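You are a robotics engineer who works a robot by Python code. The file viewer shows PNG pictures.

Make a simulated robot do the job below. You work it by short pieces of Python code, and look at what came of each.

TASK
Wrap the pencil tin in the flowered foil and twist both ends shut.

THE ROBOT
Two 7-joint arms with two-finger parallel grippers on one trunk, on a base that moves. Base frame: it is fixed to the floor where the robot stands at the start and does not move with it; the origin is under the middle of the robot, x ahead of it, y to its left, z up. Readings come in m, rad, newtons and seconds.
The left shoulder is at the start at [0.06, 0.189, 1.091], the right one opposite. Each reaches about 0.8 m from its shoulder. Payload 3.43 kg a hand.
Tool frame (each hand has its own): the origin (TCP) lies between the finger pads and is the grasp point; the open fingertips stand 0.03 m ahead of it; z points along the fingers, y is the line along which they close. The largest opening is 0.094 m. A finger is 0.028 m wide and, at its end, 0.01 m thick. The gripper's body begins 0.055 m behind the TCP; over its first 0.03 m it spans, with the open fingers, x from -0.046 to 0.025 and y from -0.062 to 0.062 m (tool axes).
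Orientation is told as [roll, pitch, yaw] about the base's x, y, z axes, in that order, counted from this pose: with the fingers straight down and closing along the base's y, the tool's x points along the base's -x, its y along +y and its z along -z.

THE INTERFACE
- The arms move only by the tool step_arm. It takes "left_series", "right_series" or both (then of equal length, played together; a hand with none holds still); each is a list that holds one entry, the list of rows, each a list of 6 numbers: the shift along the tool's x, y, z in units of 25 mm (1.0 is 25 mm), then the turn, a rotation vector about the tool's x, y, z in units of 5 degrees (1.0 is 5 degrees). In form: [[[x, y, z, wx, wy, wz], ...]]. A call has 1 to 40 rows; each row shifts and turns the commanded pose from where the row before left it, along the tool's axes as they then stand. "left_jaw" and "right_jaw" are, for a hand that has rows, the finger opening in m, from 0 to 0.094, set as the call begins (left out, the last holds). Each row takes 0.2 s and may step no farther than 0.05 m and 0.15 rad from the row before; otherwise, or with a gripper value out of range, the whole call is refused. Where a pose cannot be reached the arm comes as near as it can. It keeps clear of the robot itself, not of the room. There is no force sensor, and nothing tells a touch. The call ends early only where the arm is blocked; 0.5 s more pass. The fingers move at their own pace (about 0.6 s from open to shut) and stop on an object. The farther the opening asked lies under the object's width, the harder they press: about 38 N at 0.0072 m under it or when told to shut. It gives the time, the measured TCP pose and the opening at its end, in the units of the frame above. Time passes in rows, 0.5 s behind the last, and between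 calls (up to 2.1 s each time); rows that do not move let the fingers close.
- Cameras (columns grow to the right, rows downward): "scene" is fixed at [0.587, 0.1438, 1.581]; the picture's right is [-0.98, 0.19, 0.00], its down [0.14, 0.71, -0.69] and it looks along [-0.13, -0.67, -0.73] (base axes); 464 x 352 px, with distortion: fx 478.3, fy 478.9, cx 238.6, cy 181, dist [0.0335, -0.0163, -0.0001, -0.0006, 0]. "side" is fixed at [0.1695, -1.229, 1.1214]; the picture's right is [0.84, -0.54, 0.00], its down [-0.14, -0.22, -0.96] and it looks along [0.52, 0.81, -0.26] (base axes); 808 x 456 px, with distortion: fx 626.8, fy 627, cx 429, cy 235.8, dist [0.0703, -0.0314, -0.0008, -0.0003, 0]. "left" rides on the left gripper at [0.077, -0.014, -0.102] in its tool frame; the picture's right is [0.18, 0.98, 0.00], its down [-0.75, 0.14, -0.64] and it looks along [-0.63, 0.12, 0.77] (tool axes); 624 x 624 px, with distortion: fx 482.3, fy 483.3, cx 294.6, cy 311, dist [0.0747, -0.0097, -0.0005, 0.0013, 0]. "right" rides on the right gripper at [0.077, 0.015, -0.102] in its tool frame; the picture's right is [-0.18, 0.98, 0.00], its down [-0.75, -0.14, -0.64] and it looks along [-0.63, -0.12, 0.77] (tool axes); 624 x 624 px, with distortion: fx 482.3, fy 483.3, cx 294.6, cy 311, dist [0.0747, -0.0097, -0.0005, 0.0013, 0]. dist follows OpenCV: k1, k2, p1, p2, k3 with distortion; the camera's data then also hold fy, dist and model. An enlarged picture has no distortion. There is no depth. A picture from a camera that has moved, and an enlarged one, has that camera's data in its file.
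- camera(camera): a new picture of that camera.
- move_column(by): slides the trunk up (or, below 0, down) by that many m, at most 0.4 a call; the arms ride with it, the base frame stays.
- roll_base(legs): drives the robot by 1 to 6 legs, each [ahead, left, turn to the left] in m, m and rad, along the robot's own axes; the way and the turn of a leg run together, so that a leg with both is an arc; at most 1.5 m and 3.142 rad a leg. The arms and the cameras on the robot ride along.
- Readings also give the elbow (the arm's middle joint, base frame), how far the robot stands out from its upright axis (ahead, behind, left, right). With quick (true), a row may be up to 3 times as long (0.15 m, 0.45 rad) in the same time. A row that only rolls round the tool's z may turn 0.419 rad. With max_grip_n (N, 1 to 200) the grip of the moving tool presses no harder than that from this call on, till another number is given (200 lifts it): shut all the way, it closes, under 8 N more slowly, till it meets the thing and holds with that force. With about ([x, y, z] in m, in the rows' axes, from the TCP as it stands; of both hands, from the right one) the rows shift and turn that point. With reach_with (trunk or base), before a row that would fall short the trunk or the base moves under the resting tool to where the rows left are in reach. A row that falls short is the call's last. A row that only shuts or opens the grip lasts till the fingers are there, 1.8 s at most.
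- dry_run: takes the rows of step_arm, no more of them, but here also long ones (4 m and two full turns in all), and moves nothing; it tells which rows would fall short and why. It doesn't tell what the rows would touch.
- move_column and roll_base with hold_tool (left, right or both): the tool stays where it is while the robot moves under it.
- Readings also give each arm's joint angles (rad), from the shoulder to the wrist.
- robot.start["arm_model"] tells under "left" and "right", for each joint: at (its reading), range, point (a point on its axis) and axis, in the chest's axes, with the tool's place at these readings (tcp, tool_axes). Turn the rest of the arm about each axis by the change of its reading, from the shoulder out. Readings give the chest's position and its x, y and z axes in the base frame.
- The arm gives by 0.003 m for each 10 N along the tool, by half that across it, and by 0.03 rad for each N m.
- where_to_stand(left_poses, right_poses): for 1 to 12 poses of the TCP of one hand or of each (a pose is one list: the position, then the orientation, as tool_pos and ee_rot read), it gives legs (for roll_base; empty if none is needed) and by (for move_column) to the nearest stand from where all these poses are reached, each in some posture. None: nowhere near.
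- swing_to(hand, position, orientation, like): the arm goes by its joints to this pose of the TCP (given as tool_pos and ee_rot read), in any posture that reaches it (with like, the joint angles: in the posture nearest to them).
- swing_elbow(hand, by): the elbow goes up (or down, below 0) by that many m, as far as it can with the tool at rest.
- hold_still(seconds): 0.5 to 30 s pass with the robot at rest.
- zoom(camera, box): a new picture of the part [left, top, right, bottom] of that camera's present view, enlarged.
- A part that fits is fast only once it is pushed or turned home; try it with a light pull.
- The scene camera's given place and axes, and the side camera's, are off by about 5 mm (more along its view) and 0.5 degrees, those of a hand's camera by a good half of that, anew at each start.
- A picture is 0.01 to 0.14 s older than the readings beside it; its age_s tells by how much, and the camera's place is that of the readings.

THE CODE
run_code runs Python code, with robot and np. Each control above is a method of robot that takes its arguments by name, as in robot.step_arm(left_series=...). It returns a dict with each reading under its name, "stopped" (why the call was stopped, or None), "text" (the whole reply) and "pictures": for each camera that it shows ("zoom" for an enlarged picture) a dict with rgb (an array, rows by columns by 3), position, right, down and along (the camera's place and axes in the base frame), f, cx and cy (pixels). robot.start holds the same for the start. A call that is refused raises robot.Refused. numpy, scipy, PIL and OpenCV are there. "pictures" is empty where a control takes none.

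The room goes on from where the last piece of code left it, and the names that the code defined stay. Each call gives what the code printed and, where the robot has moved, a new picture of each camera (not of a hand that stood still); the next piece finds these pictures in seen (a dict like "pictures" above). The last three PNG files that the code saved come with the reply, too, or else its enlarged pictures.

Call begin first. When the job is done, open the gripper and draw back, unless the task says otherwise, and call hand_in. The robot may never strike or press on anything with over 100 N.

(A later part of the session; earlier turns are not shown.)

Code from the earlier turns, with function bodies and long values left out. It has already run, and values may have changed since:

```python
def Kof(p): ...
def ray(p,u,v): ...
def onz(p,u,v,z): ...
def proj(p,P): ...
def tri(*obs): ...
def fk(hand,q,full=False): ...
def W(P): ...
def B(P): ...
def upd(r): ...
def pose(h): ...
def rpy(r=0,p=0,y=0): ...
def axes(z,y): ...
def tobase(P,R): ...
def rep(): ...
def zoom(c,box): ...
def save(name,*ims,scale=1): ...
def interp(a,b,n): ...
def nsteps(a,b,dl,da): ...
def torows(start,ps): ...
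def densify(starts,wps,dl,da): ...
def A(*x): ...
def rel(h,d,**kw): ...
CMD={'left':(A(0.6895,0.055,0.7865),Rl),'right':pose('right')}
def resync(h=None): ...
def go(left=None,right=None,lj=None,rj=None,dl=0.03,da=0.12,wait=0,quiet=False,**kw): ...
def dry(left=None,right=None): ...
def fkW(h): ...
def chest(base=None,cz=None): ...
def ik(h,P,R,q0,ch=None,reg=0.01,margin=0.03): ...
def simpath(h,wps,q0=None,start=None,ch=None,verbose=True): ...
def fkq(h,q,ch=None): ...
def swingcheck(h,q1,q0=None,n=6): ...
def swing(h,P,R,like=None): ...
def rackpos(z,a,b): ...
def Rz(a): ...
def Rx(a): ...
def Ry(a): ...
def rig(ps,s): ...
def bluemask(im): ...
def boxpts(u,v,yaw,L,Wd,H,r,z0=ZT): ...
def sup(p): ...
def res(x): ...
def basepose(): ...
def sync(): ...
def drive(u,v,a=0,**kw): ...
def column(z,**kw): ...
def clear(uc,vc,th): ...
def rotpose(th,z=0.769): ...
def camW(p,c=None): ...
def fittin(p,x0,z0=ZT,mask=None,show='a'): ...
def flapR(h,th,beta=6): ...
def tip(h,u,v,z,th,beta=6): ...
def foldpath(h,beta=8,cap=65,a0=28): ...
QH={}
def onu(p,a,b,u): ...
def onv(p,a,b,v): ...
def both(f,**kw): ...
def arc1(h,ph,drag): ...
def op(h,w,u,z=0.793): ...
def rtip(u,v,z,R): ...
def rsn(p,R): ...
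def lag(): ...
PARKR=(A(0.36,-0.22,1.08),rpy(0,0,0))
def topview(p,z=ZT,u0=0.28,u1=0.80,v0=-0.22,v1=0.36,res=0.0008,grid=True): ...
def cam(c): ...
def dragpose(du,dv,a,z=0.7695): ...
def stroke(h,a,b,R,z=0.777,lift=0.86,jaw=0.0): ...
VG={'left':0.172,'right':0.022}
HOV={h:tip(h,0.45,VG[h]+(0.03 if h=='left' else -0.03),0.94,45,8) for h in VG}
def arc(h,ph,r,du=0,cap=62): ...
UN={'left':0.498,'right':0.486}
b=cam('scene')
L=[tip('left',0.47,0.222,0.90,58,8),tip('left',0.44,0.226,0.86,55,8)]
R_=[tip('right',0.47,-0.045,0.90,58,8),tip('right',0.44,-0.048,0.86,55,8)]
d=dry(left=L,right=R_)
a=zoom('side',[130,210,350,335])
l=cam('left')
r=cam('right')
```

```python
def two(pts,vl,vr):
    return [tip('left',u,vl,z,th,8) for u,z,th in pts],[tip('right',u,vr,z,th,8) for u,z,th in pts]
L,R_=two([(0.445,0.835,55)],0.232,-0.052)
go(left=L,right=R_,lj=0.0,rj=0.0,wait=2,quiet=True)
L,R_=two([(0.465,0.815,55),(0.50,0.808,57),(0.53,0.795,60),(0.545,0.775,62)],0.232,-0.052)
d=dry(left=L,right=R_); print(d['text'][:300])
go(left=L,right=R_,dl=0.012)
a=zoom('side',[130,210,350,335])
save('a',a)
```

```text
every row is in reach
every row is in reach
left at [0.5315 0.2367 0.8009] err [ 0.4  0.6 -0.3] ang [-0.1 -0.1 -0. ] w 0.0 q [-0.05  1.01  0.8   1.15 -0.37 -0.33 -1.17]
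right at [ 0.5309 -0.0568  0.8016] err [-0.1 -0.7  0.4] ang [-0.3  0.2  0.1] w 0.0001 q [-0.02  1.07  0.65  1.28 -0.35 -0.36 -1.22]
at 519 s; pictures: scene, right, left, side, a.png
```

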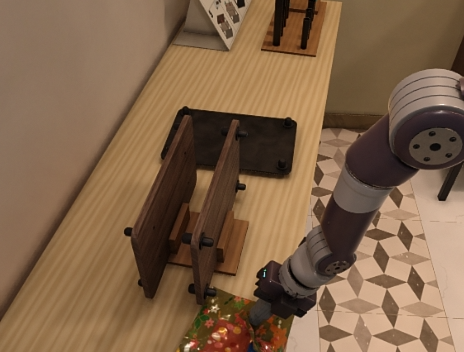

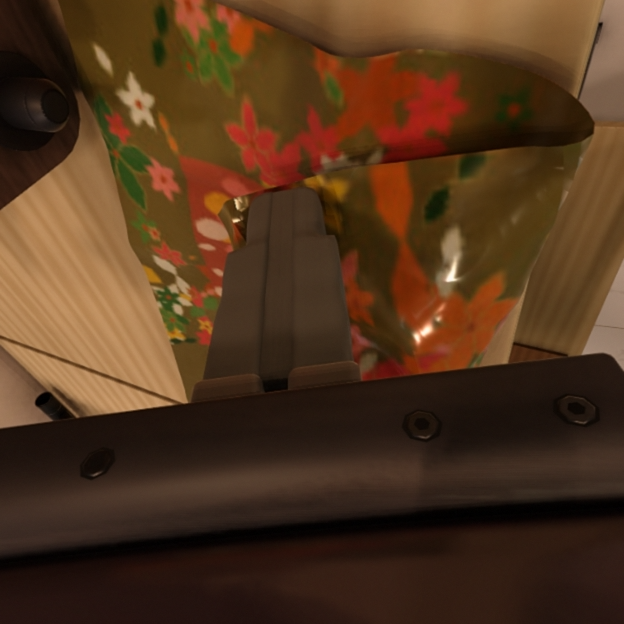

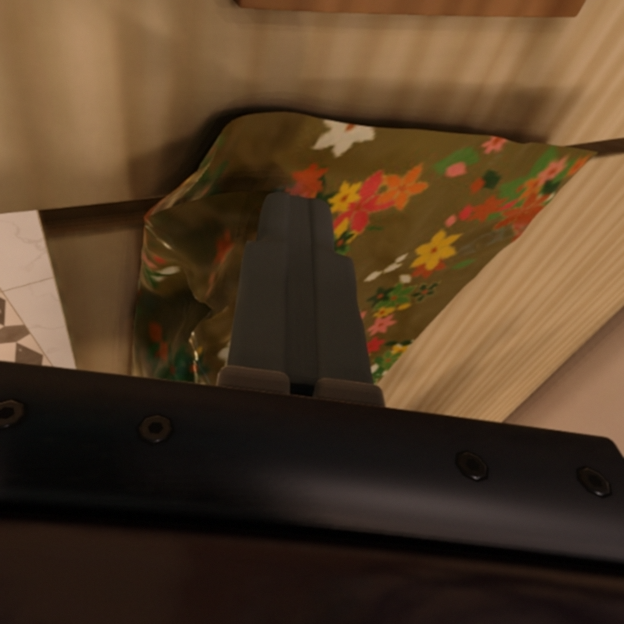

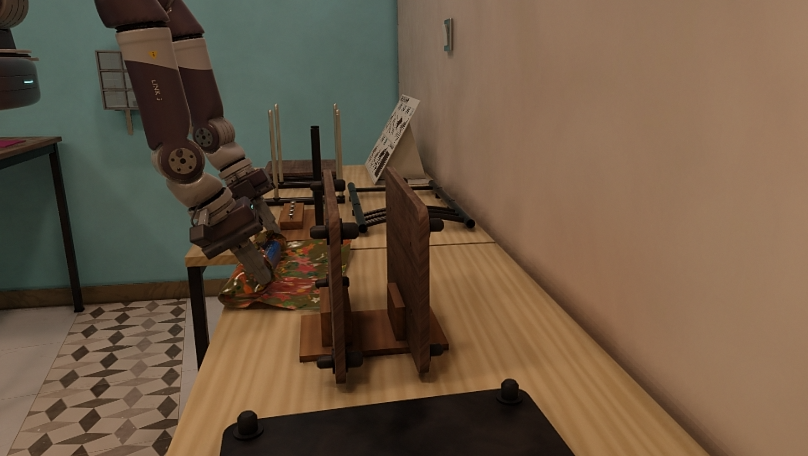

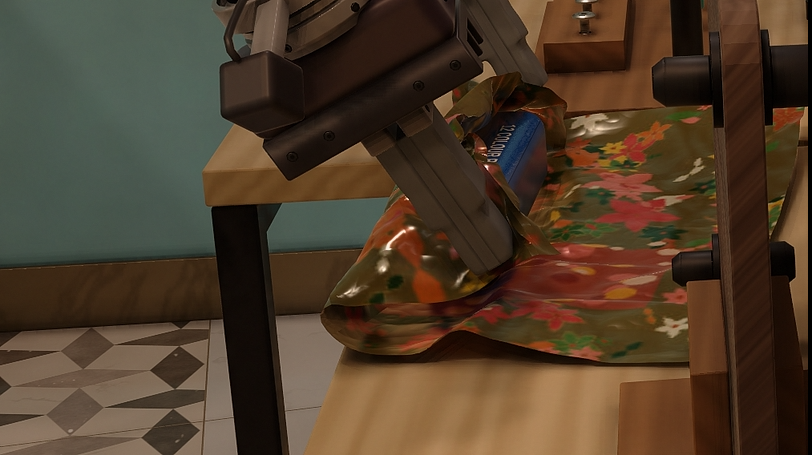

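```python
L,R_=two([(0.543,0.80,62)],0.232,-0.052)
go(left=L,right=R_,dl=0.012,quiet=True)
a=zoom('side',[130,210,350,335])
L,R_=two([(0.535,0.83,62)],0.232,-0.052)
go(left=L,right=R_,dl=0.012,quiet=True)
b=zoom('side',[130,210,350,335])
save('a',a);save('b',b)
```

```text
at 521 s; pictures: scene, right, left, side, a.png, b.png
```

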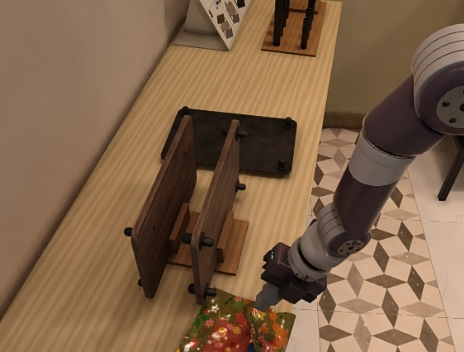

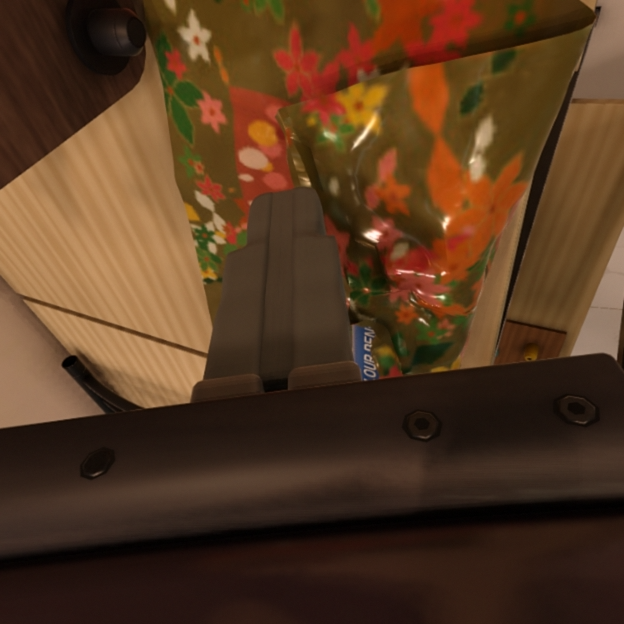

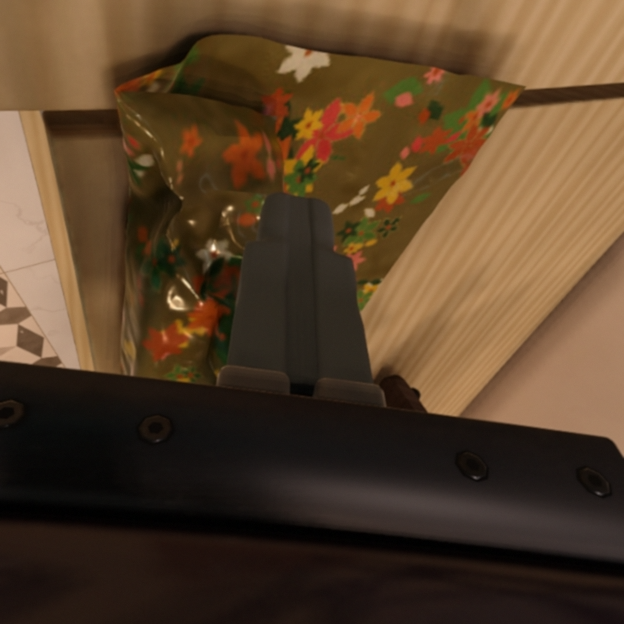

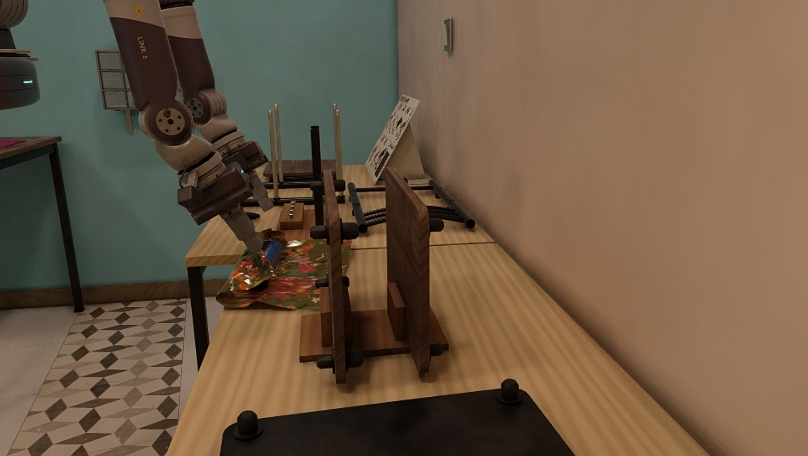

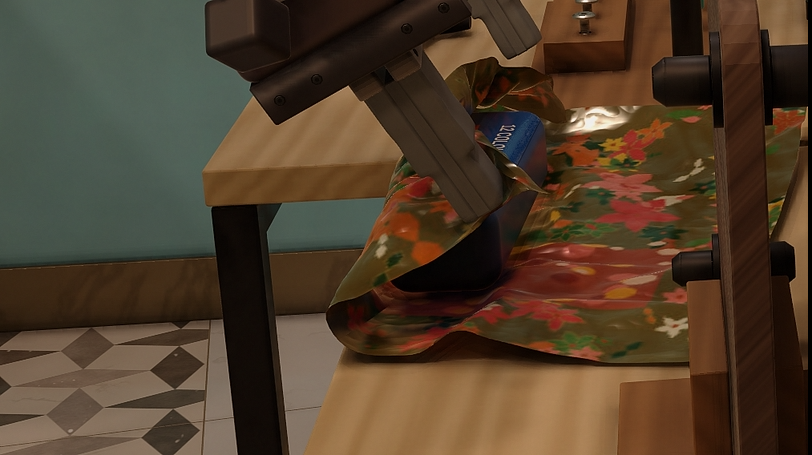

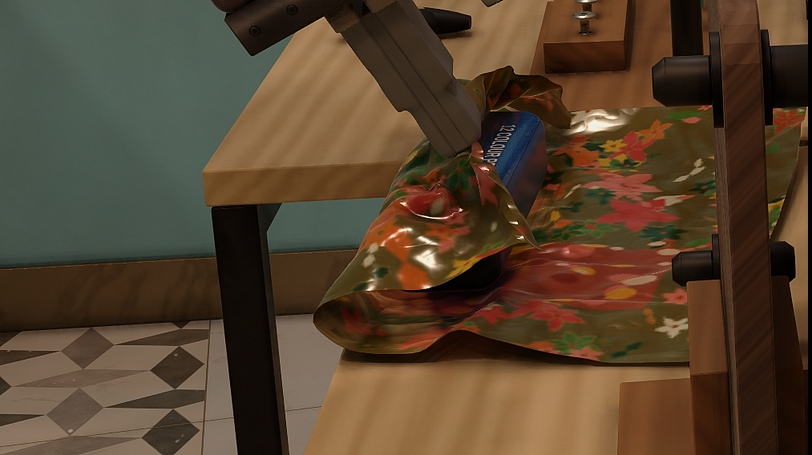

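```python
go(left=[tip('left',0.50,0.24,0.90,60,8),tip('left',0.44,0.28,0.97,55,8)],right=[tip('right',0.50,-0.06,0.90,60,8),tip('right',0.42,-0.12,0.97,55,8)])
rep()
print('PARKR',PARKR); print('HOV',HOV); print('QH',QH)
print([ (j['range']) for j in robot.start['arm_model']['left']['joints']] if 'joints' in robot.start['arm_model']['left'] else robot.start['arm_model']['left'].keys())
```

```text
left at [0.4222 0.284  0.9941] err [-0.7 -0.1 -0.2] ang [ 0.1 -0.1  0.1] w 0.0 q [ 0.12  0.12  1.01  1.92 -0.4  -0.54 -1.32]
right at [ 0.4017 -0.124   0.9951] err [-1.3  0.2  0.8] ang [0.1 0.  0.2] w 0.0001 q [ 0.27  0.24  0.84  2.07 -0.51 -0.64 -1.38]
left P [0.4222 0.284  0.9941] z [ 0.57  -0.137 -0.81 ] y [0.818 0.001 0.576] w 0.0 q [ 0.12  0.12  1.01  1.92 -0.4  -0.54 -1.32]
right P [ 0.4017 -0.124   0.9951] z [ 0.567  0.142 -0.811] y [-0.819 -0.001 -0.573] w 0.0001 q [ 0.27  0.24  0.84  2.07 -0.51 -0.64 -1.38]
base W [0.0065 0.0963] -0.002 chest z 1.2343 out [0.439, 0.26, 0.307, 0.339] stopped None t 523.3
PARKR (array([ 0.36, -0.22,  1.08]), array([[-1.,  0.,  0.],
       [ 0.,  1.,  0.],
       [ 0.,  0., -1.]]))
HOV {'left': (array([0.429 , 0.2062, 0.961 ]), array([[ 0.0984,  0.7071,  0.7002],
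       [ 0.9903,  0.    , -0.1392],
       [-0.0984,  0.7071, -0.7002]])), 'right': (array([ 0.429 , -0.0122,  0.961 ]), array([[ 0.0984, -0.7071,  0.7002],
       [-0.9903,  0.    ,  0.1392],
       [-0.0984, -0.7071, -0.7002]]))}
QH {'left': array([-0.2284,  0.6379,  0.6676,  2.0936,  0.0274, -1.0528, -1.424 ]), 'right': array([-0.2367,  0.6729,  0.6172,  2.1227,  0.0326, -1.0665, -1.4193])}
dict_keys(['at', 'range', 'point', 'axis', 'slides', 'tcp', 'tool_axes'])
at 523 s; pictures: scene, right, left, side
```

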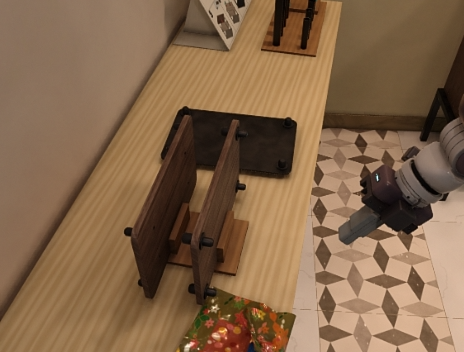

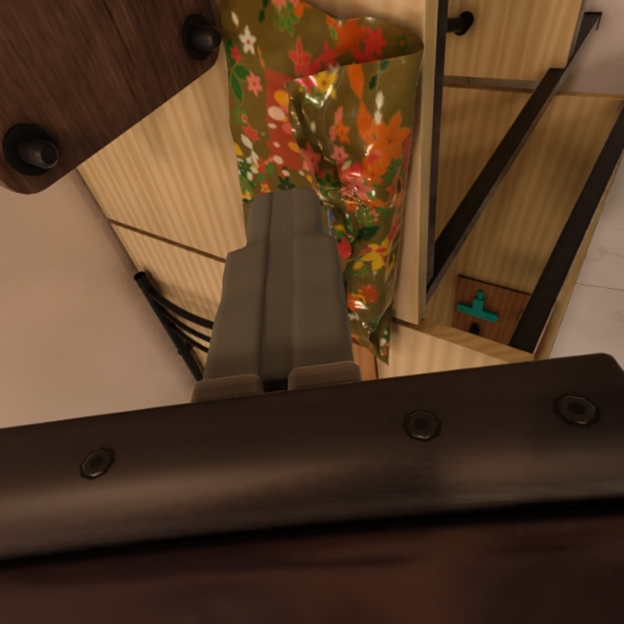

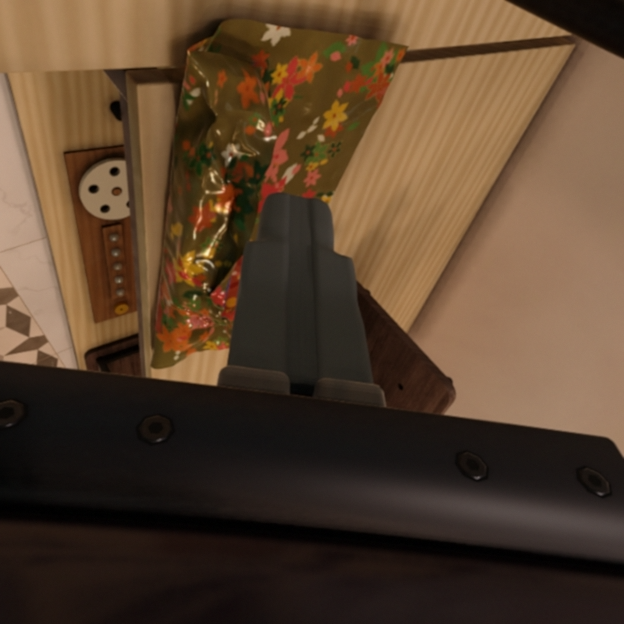

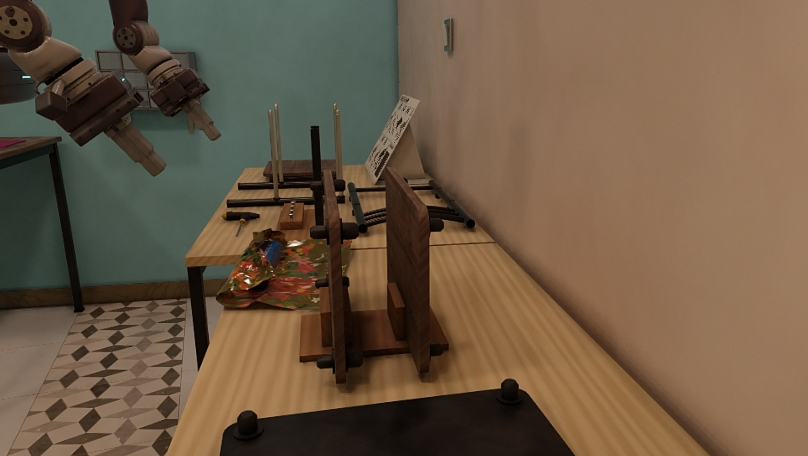

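```python
print(robot.start['arm_model']['left']['range'])
print(chest())
ch=chest((0.07,0.06,0),1.19)
for y0,y1 in ((-94,90),(-94,-270),(86,-90),(86,270)):
    res=ik('left',A(0.52,0.09,0.97),rpy(0,0,y0),A(-0.3,0.4,0.4,1.8,0,0.5,-0.8 if y0<0 else 2.3),ch=ch)
    print(y0,y1,res)
```

```text
[[-2.25147, 2.25147], [-0.31416, 2.70526], [-0.45379, 1.65806], [0.03491, 2.56563], [-2.86234, 2.86234], [-2.00713, 0.95993], [-3.00197, 3.00197]]
(array([0.0096, 0.0949, 1.2343]), array([[ 1.    ,  0.0001,  0.0012],
       [-0.0001,  1.    , -0.0002],
       [-0.0011,  0.0001,  1.    ]]))
-94 90 (array([-0.3884,  0.6196,  0.3551,  1.577 , -0.0012,  0.5912, -1.2511]), 4.889044492951707e-06)
-94 -270 (array([-0.3884,  0.6196,  0.3551,  1.577 , -0.0012,  0.5912, -1.2511]), 4.889044492951707e-06)
86 -90 (array([-0.3885,  0.62  ,  0.355 ,  1.5763, -0.0012,  0.5916,  1.8906]), 3.212762037586966e-06)
86 270 (array([-0.3885,  0.62  ,  0.355 ,  1.5763, -0.0012,  0.5916,  1.8906]), 3.212762037586966e-06)
at 523 s; pictures: none, as the robot has not moved
```

```python
q0,_=ik('left',A(0.52,0.09,0.97),rpy(0,0,-94),A(-0.3,0.4,0.4,1.8,0,0.5,-0.8),ch=ch)
print(ik('left',A(0.52,0.09,0.97),rpy(0,0,-64),q0,ch=ch))
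try:
    wps=[(A(0.52,0.09,0.782),rpy(0,0,-94)),(A(0.49,0.10,0.79),rpy(0,0,-94)),(A(0.48,0.10,0.95),rpy(0,0,-94))]+[(A(0.48,0.10,0.95),rpy(0,0,y)) for y in (-135,-180,-225,-270)]+[(A(0.45,0.02,0.95),rpy(0,0,90)),(A(0.47,0.02,0.80),rpy(0,0,90)),(A(0.565,0.09,0.783),rpy(0,0,90))]
    out=simpath('left',wps,q0=q0,start=(A(0.52,0.09,0.97),rpy(0,0,-94)),ch=ch)
except Exception as e: print('err',e)
```

```text
(array([-0.3885,  0.6196,  0.3552,  1.5769, -0.0011,  0.5912, -0.7275]), 2.583980573494915e-06)
  [0.52  0.09  0.782] q [-0.39  1.11  0.43  1.28 -0.    0.33 -1.25] err 0.0
  [0.49 0.1  0.79] q [-0.39  1.01  0.5   1.4  -0.    0.23 -1.24] err 0.0
  [0.48 0.1  0.95] q [-0.4   0.55  0.44  1.71 -0.    0.44 -1.24] err 0.0
  [0.48 0.1  0.95] q [-0.4   0.55  0.44  1.71 -0.    0.44 -1.95] err 0.0002
  [0.48 0.1  0.95] q [-0.4   0.55  0.44  1.71 -0.    0.44 -2.73] err 0.0002
  [0.48 0.1  0.95] q [-0.47  0.93 -0.31  2.26 -0.48  0.21 -2.97] err 0.0367
  [0.48 0.1  0.95] q [-0.42  0.94 -0.31  2.36 -1.32  0.03 -2.97] err 0.0524
  [0.45 0.02 0.95] q [-0.65  0.95 -0.31  2.32 -1.09  0.06 -2.97] err 0.056
  [0.47 0.02 0.8 ] q [-0.61  1.38 -0.31  1.97 -1.13  0.03 -2.97] err 0.0497
  [0.565 0.09  0.783] q [-0.36  1.46 -0.31  1.83 -1.38  0.02 -2.97] err 0.0555
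at 523 s; pictures: none, as the robot has not moved
```

```python
go(right=[tip('right',0.38,-0.22,1.02,50,8)],left=[tip('left',0.42,0.24,1.02,55,8)],lj=0.094,quiet=True)
drive(0.07,0.06,0); column(1.19); rep()
q0,e=ik('left',A(0.50,0.10,0.99),rpy(0,0,-94),A(-0.3,0.4,0.4,1.8,0,0.5,-1.2)); print(q0,e)
swingcheck('left',q0)
```

```text
base [ 0.0708  0.0628 -0.003 ] None
chest 1.1915 None
left P [0.4633 0.2079 1.0027] z [ 0.567 -0.141 -0.811] y [0.82  0.002 0.573] w 0.0941 q [-0.05 -0.08  0.94  2.09 -0.27 -0.44 -1.28]
right P [ 0.424  -0.2584  1.0012] z [ 0.636  0.142 -0.758] y [-0.766 -0.    -0.643] w 0.0001 q [ 0.78  0.18  0.68  2.21 -1.07 -0.67 -1.3 ]
base W [0.0706 0.0629] -0.003 chest z 1.1915 out [0.457, 0.253, 0.268, 0.438] stopped None t 527.5
[-0.387   0.5145  0.3725  1.6825 -0.0009  0.5725 -1.2526] 2.4736319117143736e-05
  tip [0.48  0.206 0.979] cam [0.414 0.324 1.072] wrist [0.346 0.24  1.169] elbow [0.26  0.244 1.428]
  tip [0.492 0.198 0.971] cam [0.436 0.312 1.075] wrist [0.377 0.225 1.175] elbow [0.275 0.235 1.428]
  tip [0.501 0.186 0.966] cam [0.455 0.296 1.078] wrist [0.407 0.206 1.18 ] elbow [0.29  0.225 1.426]
  tip [0.506 0.169 0.961] cam [0.472 0.277 1.08 ] wrist [0.434 0.183 1.185] elbow [0.304 0.212 1.422]
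  tip [0.508 0.149 0.959] cam [0.487 0.254 1.083] wrist [0.459 0.158 1.189] elbow [0.317 0.198 1.418]
  tip [0.506 0.126 0.958] cam [0.498 0.228 1.087] wrist [0.481 0.13  1.192] elbow [0.328 0.183 1.411]
  tip [0.5  0.1  0.96] cam [0.507 0.2   1.09 ] wrist [0.5   0.1   1.195] elbow [0.337 0.166 1.404]
at 528 s; pictures: scene, right, left, side
```

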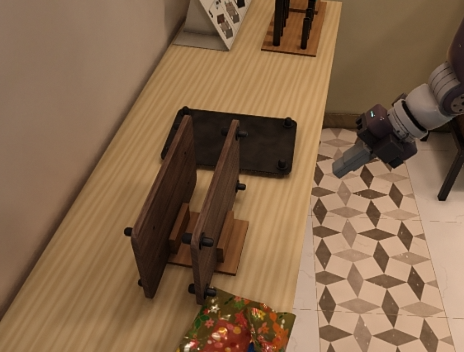

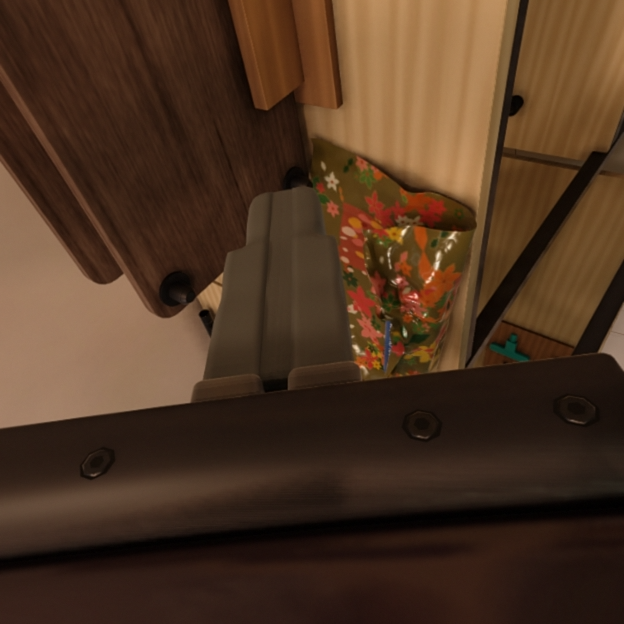

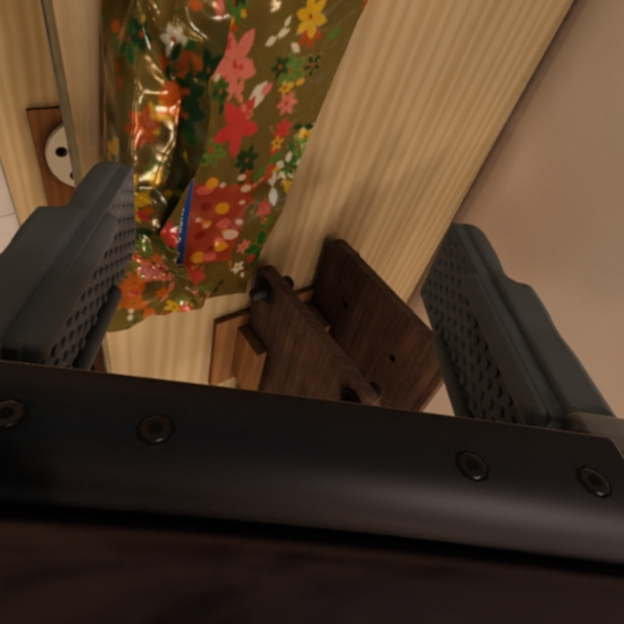

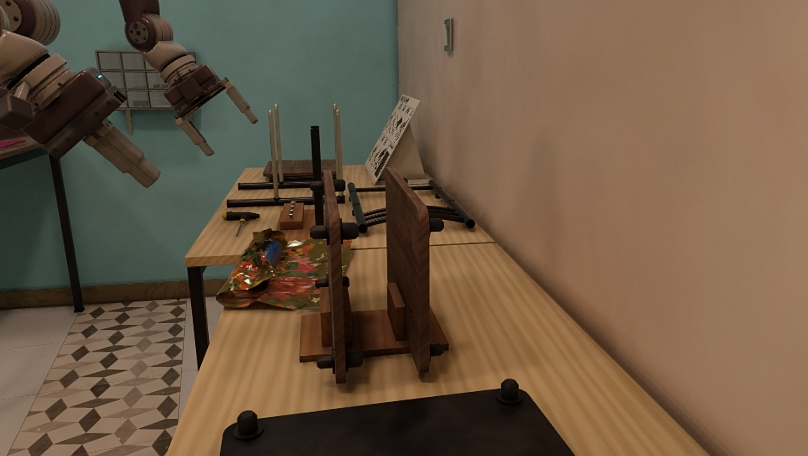

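```python
swing('left',A(0.50,0.10,0.99),rpy(0,0,-94),like=q0)
go(left=(A(0.535,0.13,0.93),rpy(0,0,-94)))
l=cam('left')
save('t',topview(l,z=0.783,u0=0.40,u1=0.74))
save('a',zoom('side',[130,210,350,335]))
```

```text
left swung; err [-0.2  0.8  0.4] 0.1 q [-0.38  0.45  0.49  1.62  0.    0.58 -1.26] None
left at [0.5355 0.1306 0.9313] err [0.5 0.6 1.3] ang [-0.   0.1 -0. ] w 0.0941 q [-0.28  0.64  0.5   1.48  0.01  0.52 -1.36]
at 531 s; pictures: scene, left, side, t.png, a.png
```

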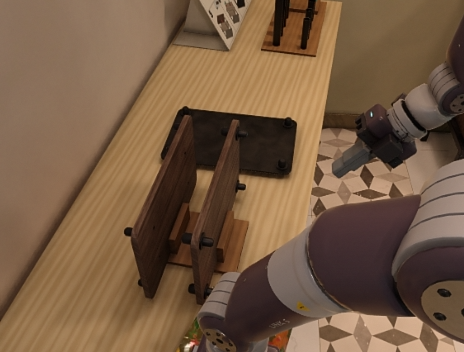

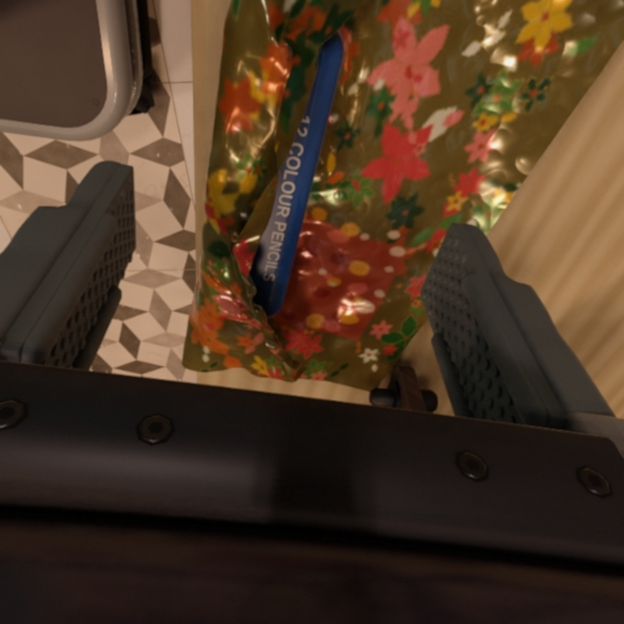

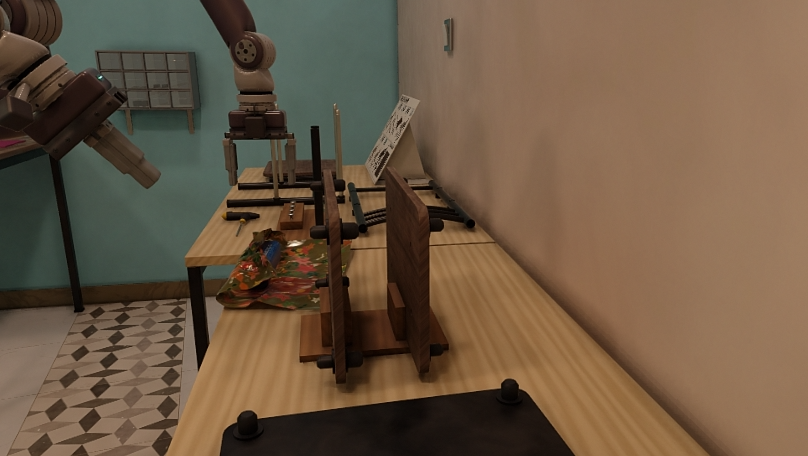

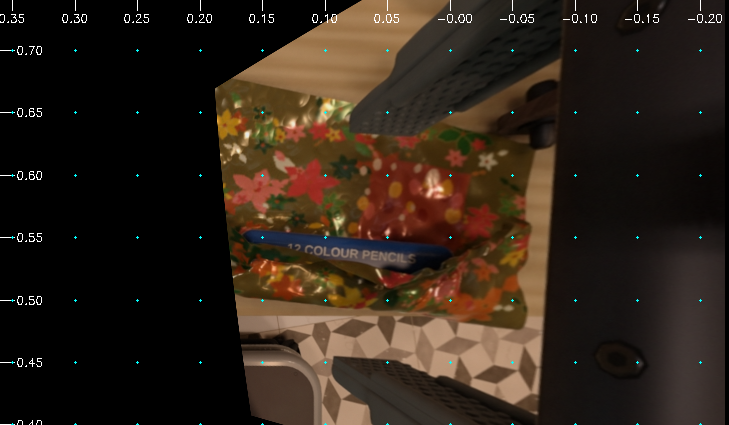

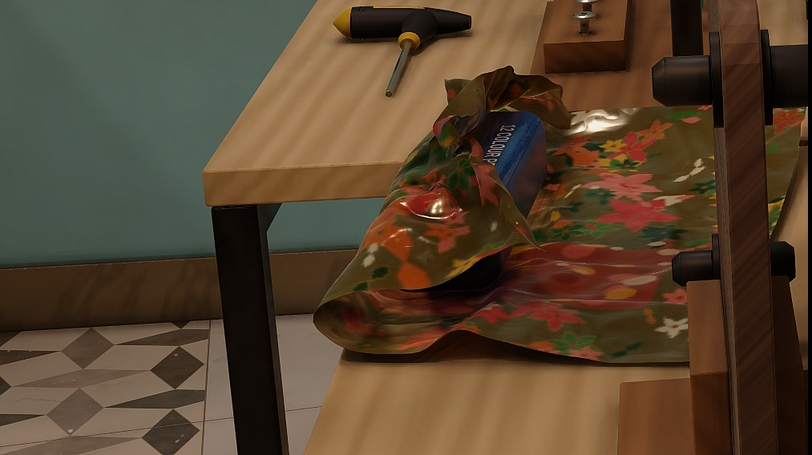

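```python
Rg=rpy(0,0,-95)
go(left=[(A(0.523,0.085,0.88),Rg),(A(0.523,0.085,0.83),Rg)],quiet=True)
go(left=(A(0.5235,0.085,0.783),Rg),dl=0.012)
for w in (0.078,0.068,0.063):
    go(left=CMD['left'],lj=w,wait=2)
save('a',zoom('side',[130,210,350,335]))
```

```text
left at [0.5236 0.0845 0.7837] err [ 0.1 -0.5  0.7] ang [0.1 0.  0. ] w 0.0941 q [-0.4   1.08  0.51  1.21 -0.    0.34 -1.26]
left at [0.5231 0.0846 0.784 ] err [-0.4 -0.4  1. ] ang [0.1 0.  0. ] w 0.0779 q [-0.4   1.08  0.51  1.21 -0.    0.34 -1.26]
left at [0.5234 0.0847 0.7834] err [-0.1 -0.3  0.4] ang [0.2 0.1 0. ] w 0.0679 q [-0.4   1.08  0.5   1.21 -0.    0.35 -1.26]
left at [0.5231 0.0847 0.7835] err [-0.4 -0.3  0.5] ang [0.2 0.1 0. ] w 0.0629 q [-0.4   1.08  0.5   1.21 -0.01  0.35 -1.25]
at 537 s; pictures: scene, left, side, a.png
```

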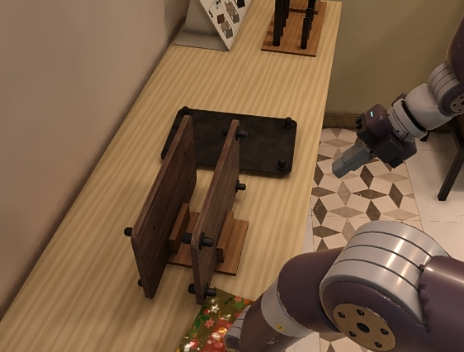

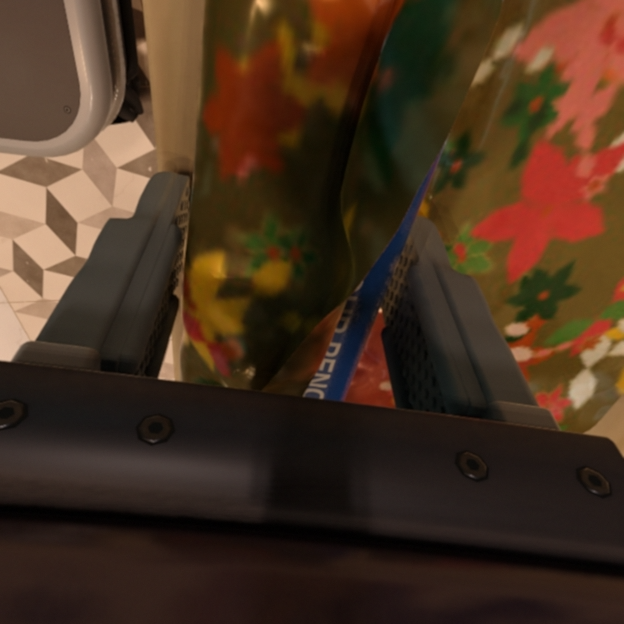

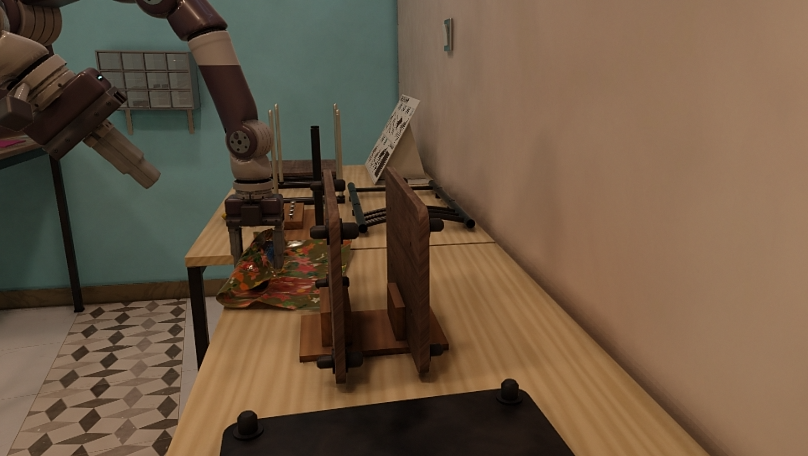

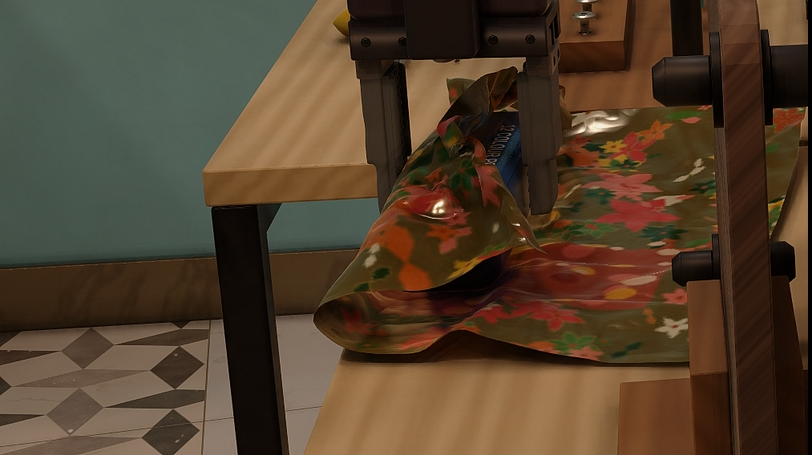

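```python
for w in (0.0595,0.056):
    go(left=CMD['left'],lj=w,wait=2)
```

```text
left at [0.5224 0.0854 0.7841] err [-1.1  0.4  1.1] ang [-0.1  0.1  0. ] w 0.0601 q [-0.39  1.08  0.51  1.21  0.01  0.34 -1.28]
left at [0.5221 0.0853 0.7842] err [-1.4  0.3  1.2] ang [-0.   0.2  0. ] w 0.0564 q [-0.39  1.08  0.51  1.21  0.01  0.34 -1.28]
at 538 s; pictures: scene, left, side
```

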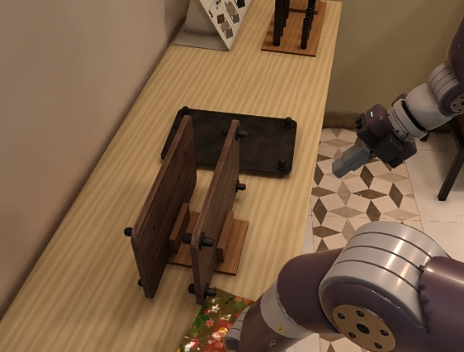

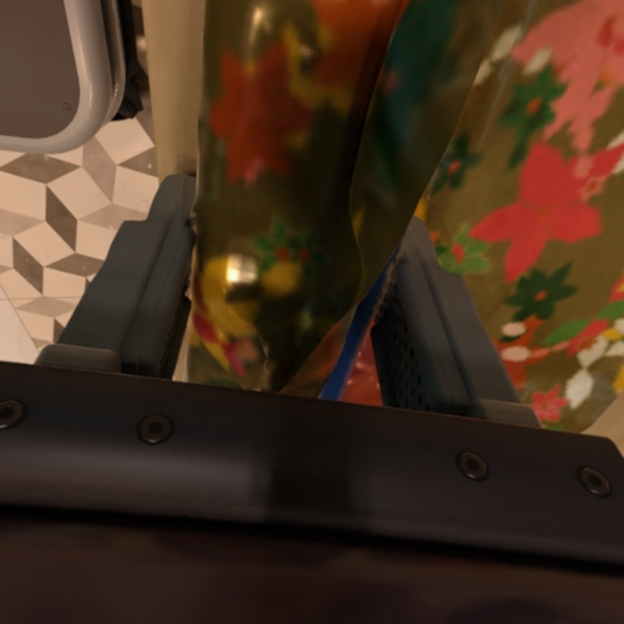

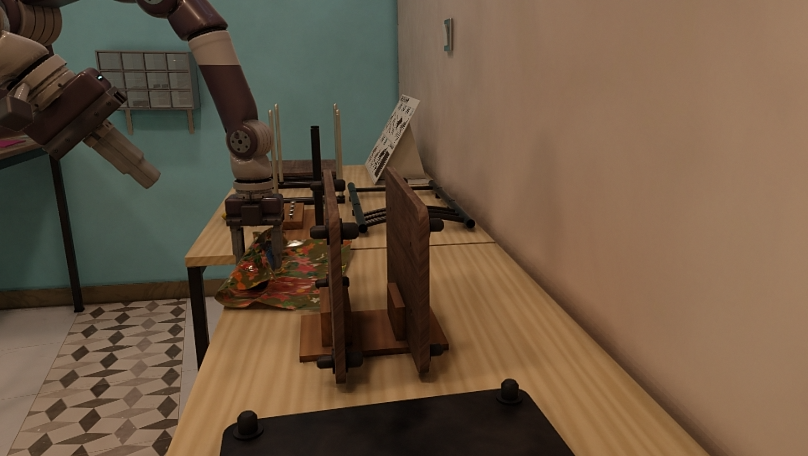

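```python
go(left=CMD['left'],lj=0.0525,wait=2)
save('a',zoom('side',[130,210,350,335]))
```

```text
left at [0.5232 0.0856 0.7837] err [-0.3  0.6  0.7] ang [-0.   0.3 -0.1] w 0.0552 q [-0.39  1.08  0.5   1.21  0.01  0.35 -1.27]
at 539 s; pictures: scene, side, a.png
```

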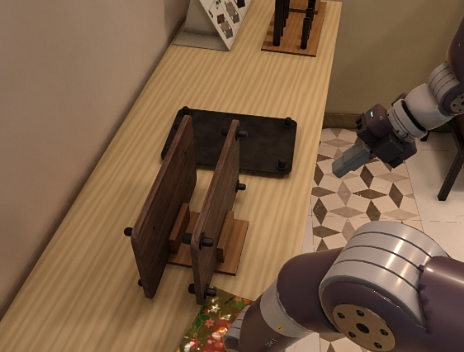

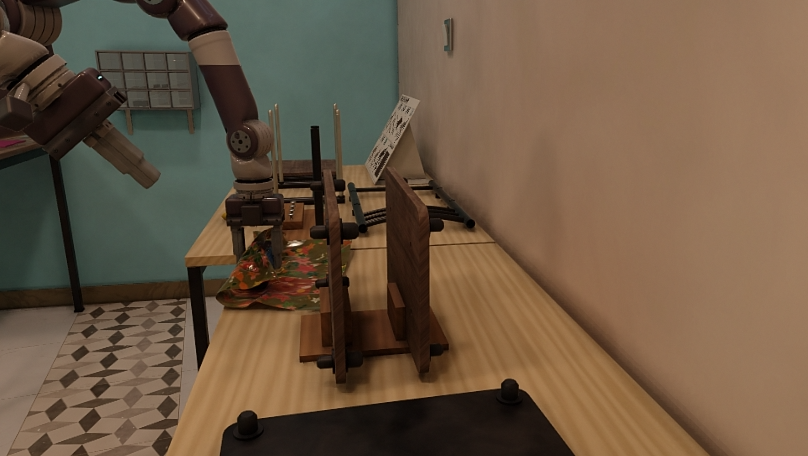

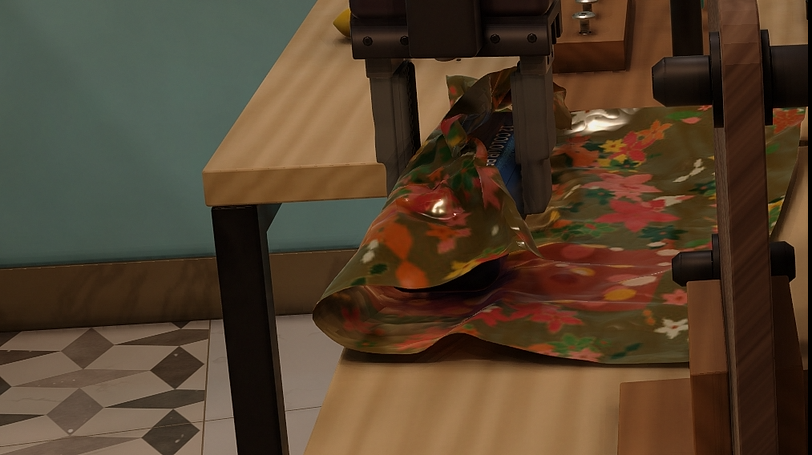

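```python
go(left=[(A(0.5235,0.085,0.792),Rg),(A(0.49,0.095,0.797),Rg),(A(0.475,0.10,0.82),Rg)],dl=0.012)
a=zoom('side',[130,190,350,335])
save('a',a)
```

```text
left at [0.4735 0.1009 0.8185] err [-1.5  0.9 -1.5] ang [-0.   0.3 -0.1] w 0.0551 q [-0.41  0.85  0.62  1.46  0.01  0.22 -1.26]
at 543 s; pictures: scene, left, side, a.png
```

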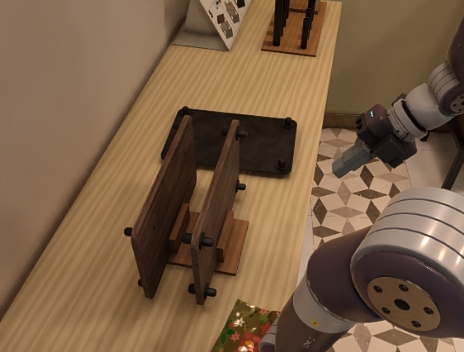

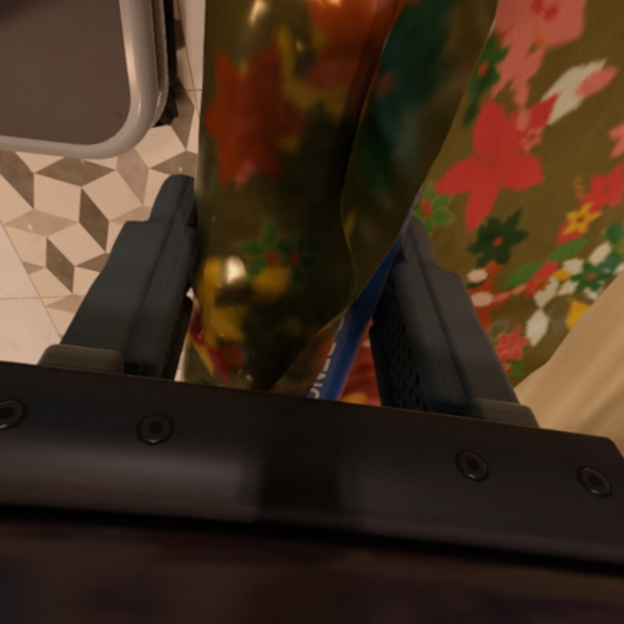

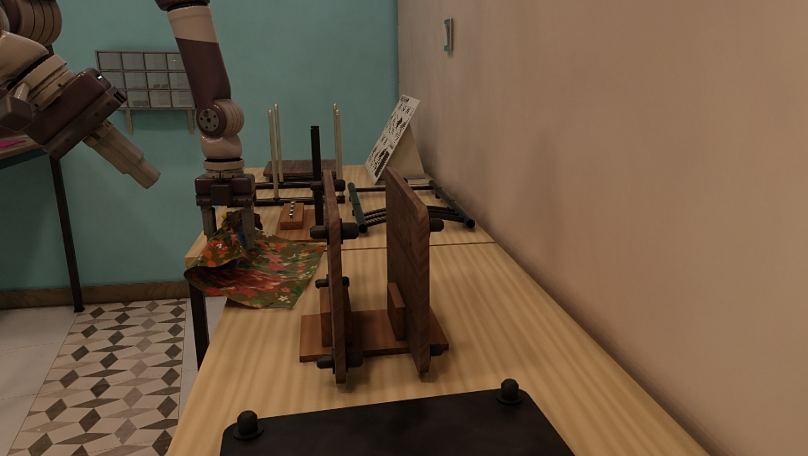

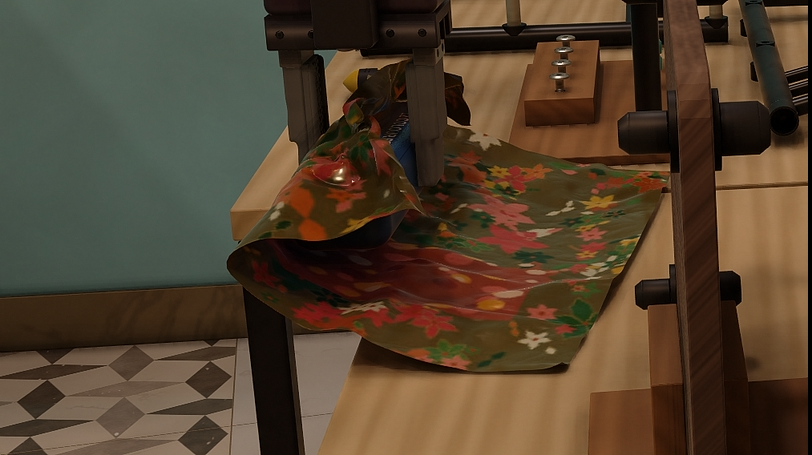

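```python
go(left=[(A(0.48,0.095,0.90),Rg),(A(0.485,0.09,1.0),Rg)],dl=0.02)
a=zoom('side',[100,100,380,335])
save('a',a)
```

```text
left at [0.4853 0.0907 1.0005] err [0.3 0.7 0.5] ang [-0.   0.2 -0.1] w 0.0551 q [-0.42  0.41  0.48  1.68  0.    0.58 -1.24]
at 546 s; pictures: scene, left, side, a.png
```

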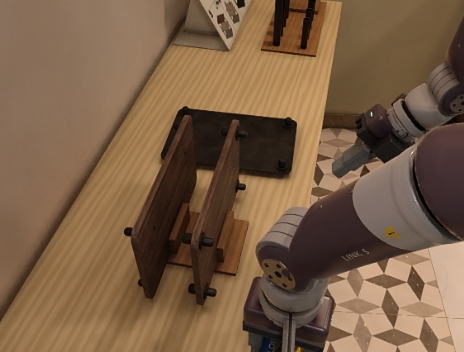

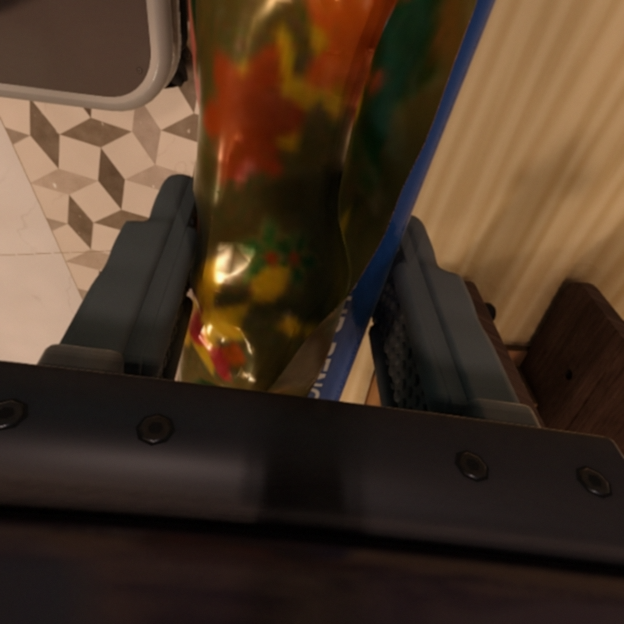

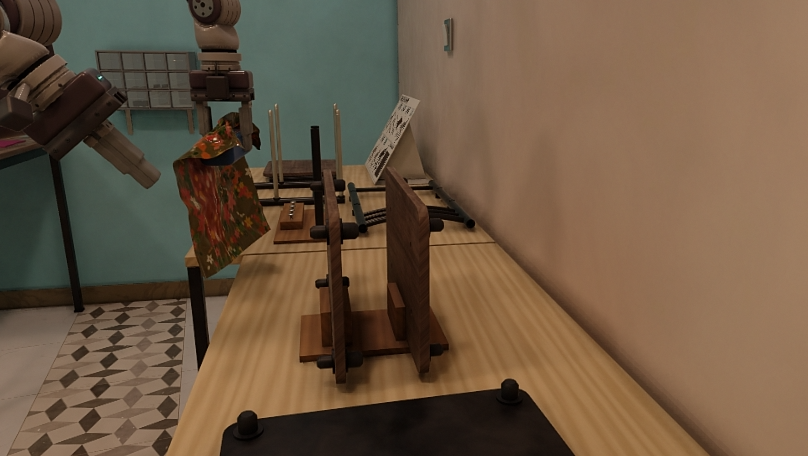

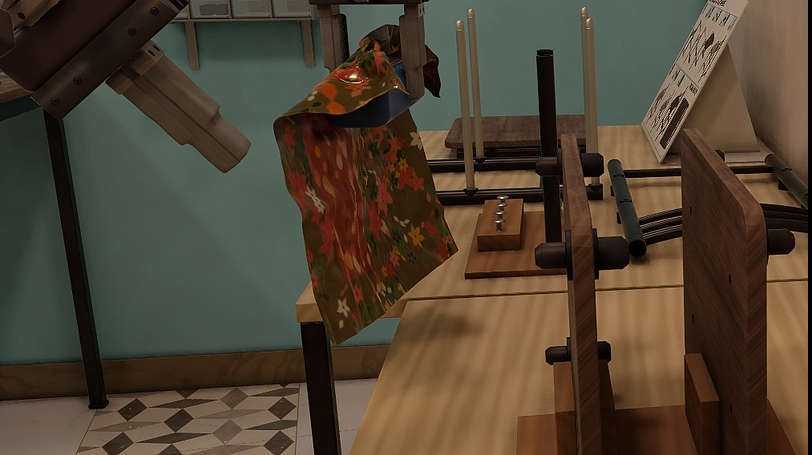

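```python
P=A(0.485,0.09,1.0)
wps=[(P,rpy(0,0,y)) for y in (-50,-5,40,90)]
d=dry(left=wps[:2]); print(d['text'][:200])
go(left=wps[:2],da=0.10)
go(left=wps[2:],da=0.10)
a=zoom('side',[100,100,380,335])
save('a',a)
```

```text
every row is in reach
every row is in reach
left at [0.4849 0.0884 0.9994] err [-0.1 -1.6 -0.6] ang [0.1 0.2 0.2] w 0.0553 q [-0.42  0.41  0.48  1.67 -0.    0.58  0.34]
left at [0.4848 0.0903 0.9987] err [-0.2  0.3 -1.3] ang [-0.3  0.2  0.1] w 0.0553 q [-0.42  0.41  0.49  1.66  0.01  0.58  1.98]
at 554 s; pictures: scene, left, side, a.png
```

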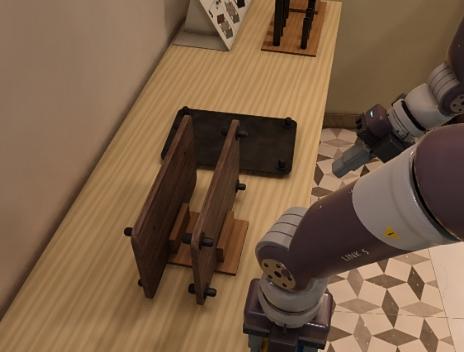

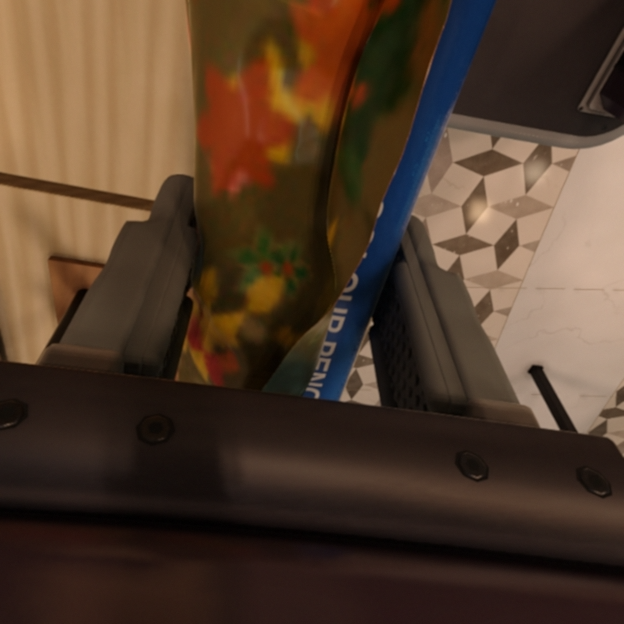

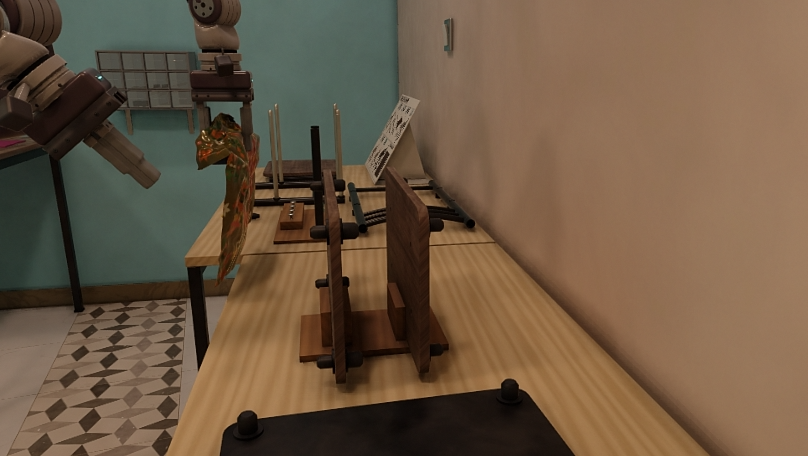

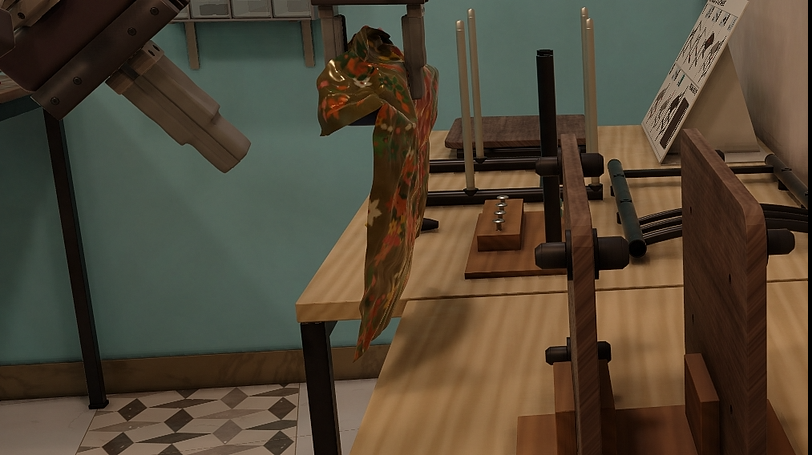

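```python
z=zoom('side',[150,100,330,300]); save('a',z)
r=cam('right'); save('r',r)
R90=rpy(0,0,90)
wps=[(A(0.40,0.095,1.0),R90),(A(0.40,0.095,0.975),R90),(A(0.49,0.095,0.885),R90),(A(0.565,0.095,0.805),R90),(A(0.582,0.095,0.785),R90)]
d=dry(left=wps); print(d['text'][:300])
simpath('left',wps);
```

```text
every row is in reach
every row is in reach
  [0.4   0.095 1.   ] q [-0.52  0.19  0.59  1.94 -0.    0.42  2.1 ] err 0.0
  [0.4   0.095 0.975] q [-0.52  0.25  0.63  1.92 -0.    0.35  2.1 ] err 0.0
  [0.49  0.095 0.885] q [-0.41  0.68  0.59  1.51 -0.    0.36  1.98] err 0.0
  [0.565 0.095 0.805] q [-0.34  1.11  0.45  1.1  -0.    0.49  1.91] err 0.0
  [0.582 0.095 0.785] q [-0.33  1.23  0.39  0.98 -0.    0.54  1.9 ] err 0.0
at 555 s; pictures: scene, side, a.png, r.png
```

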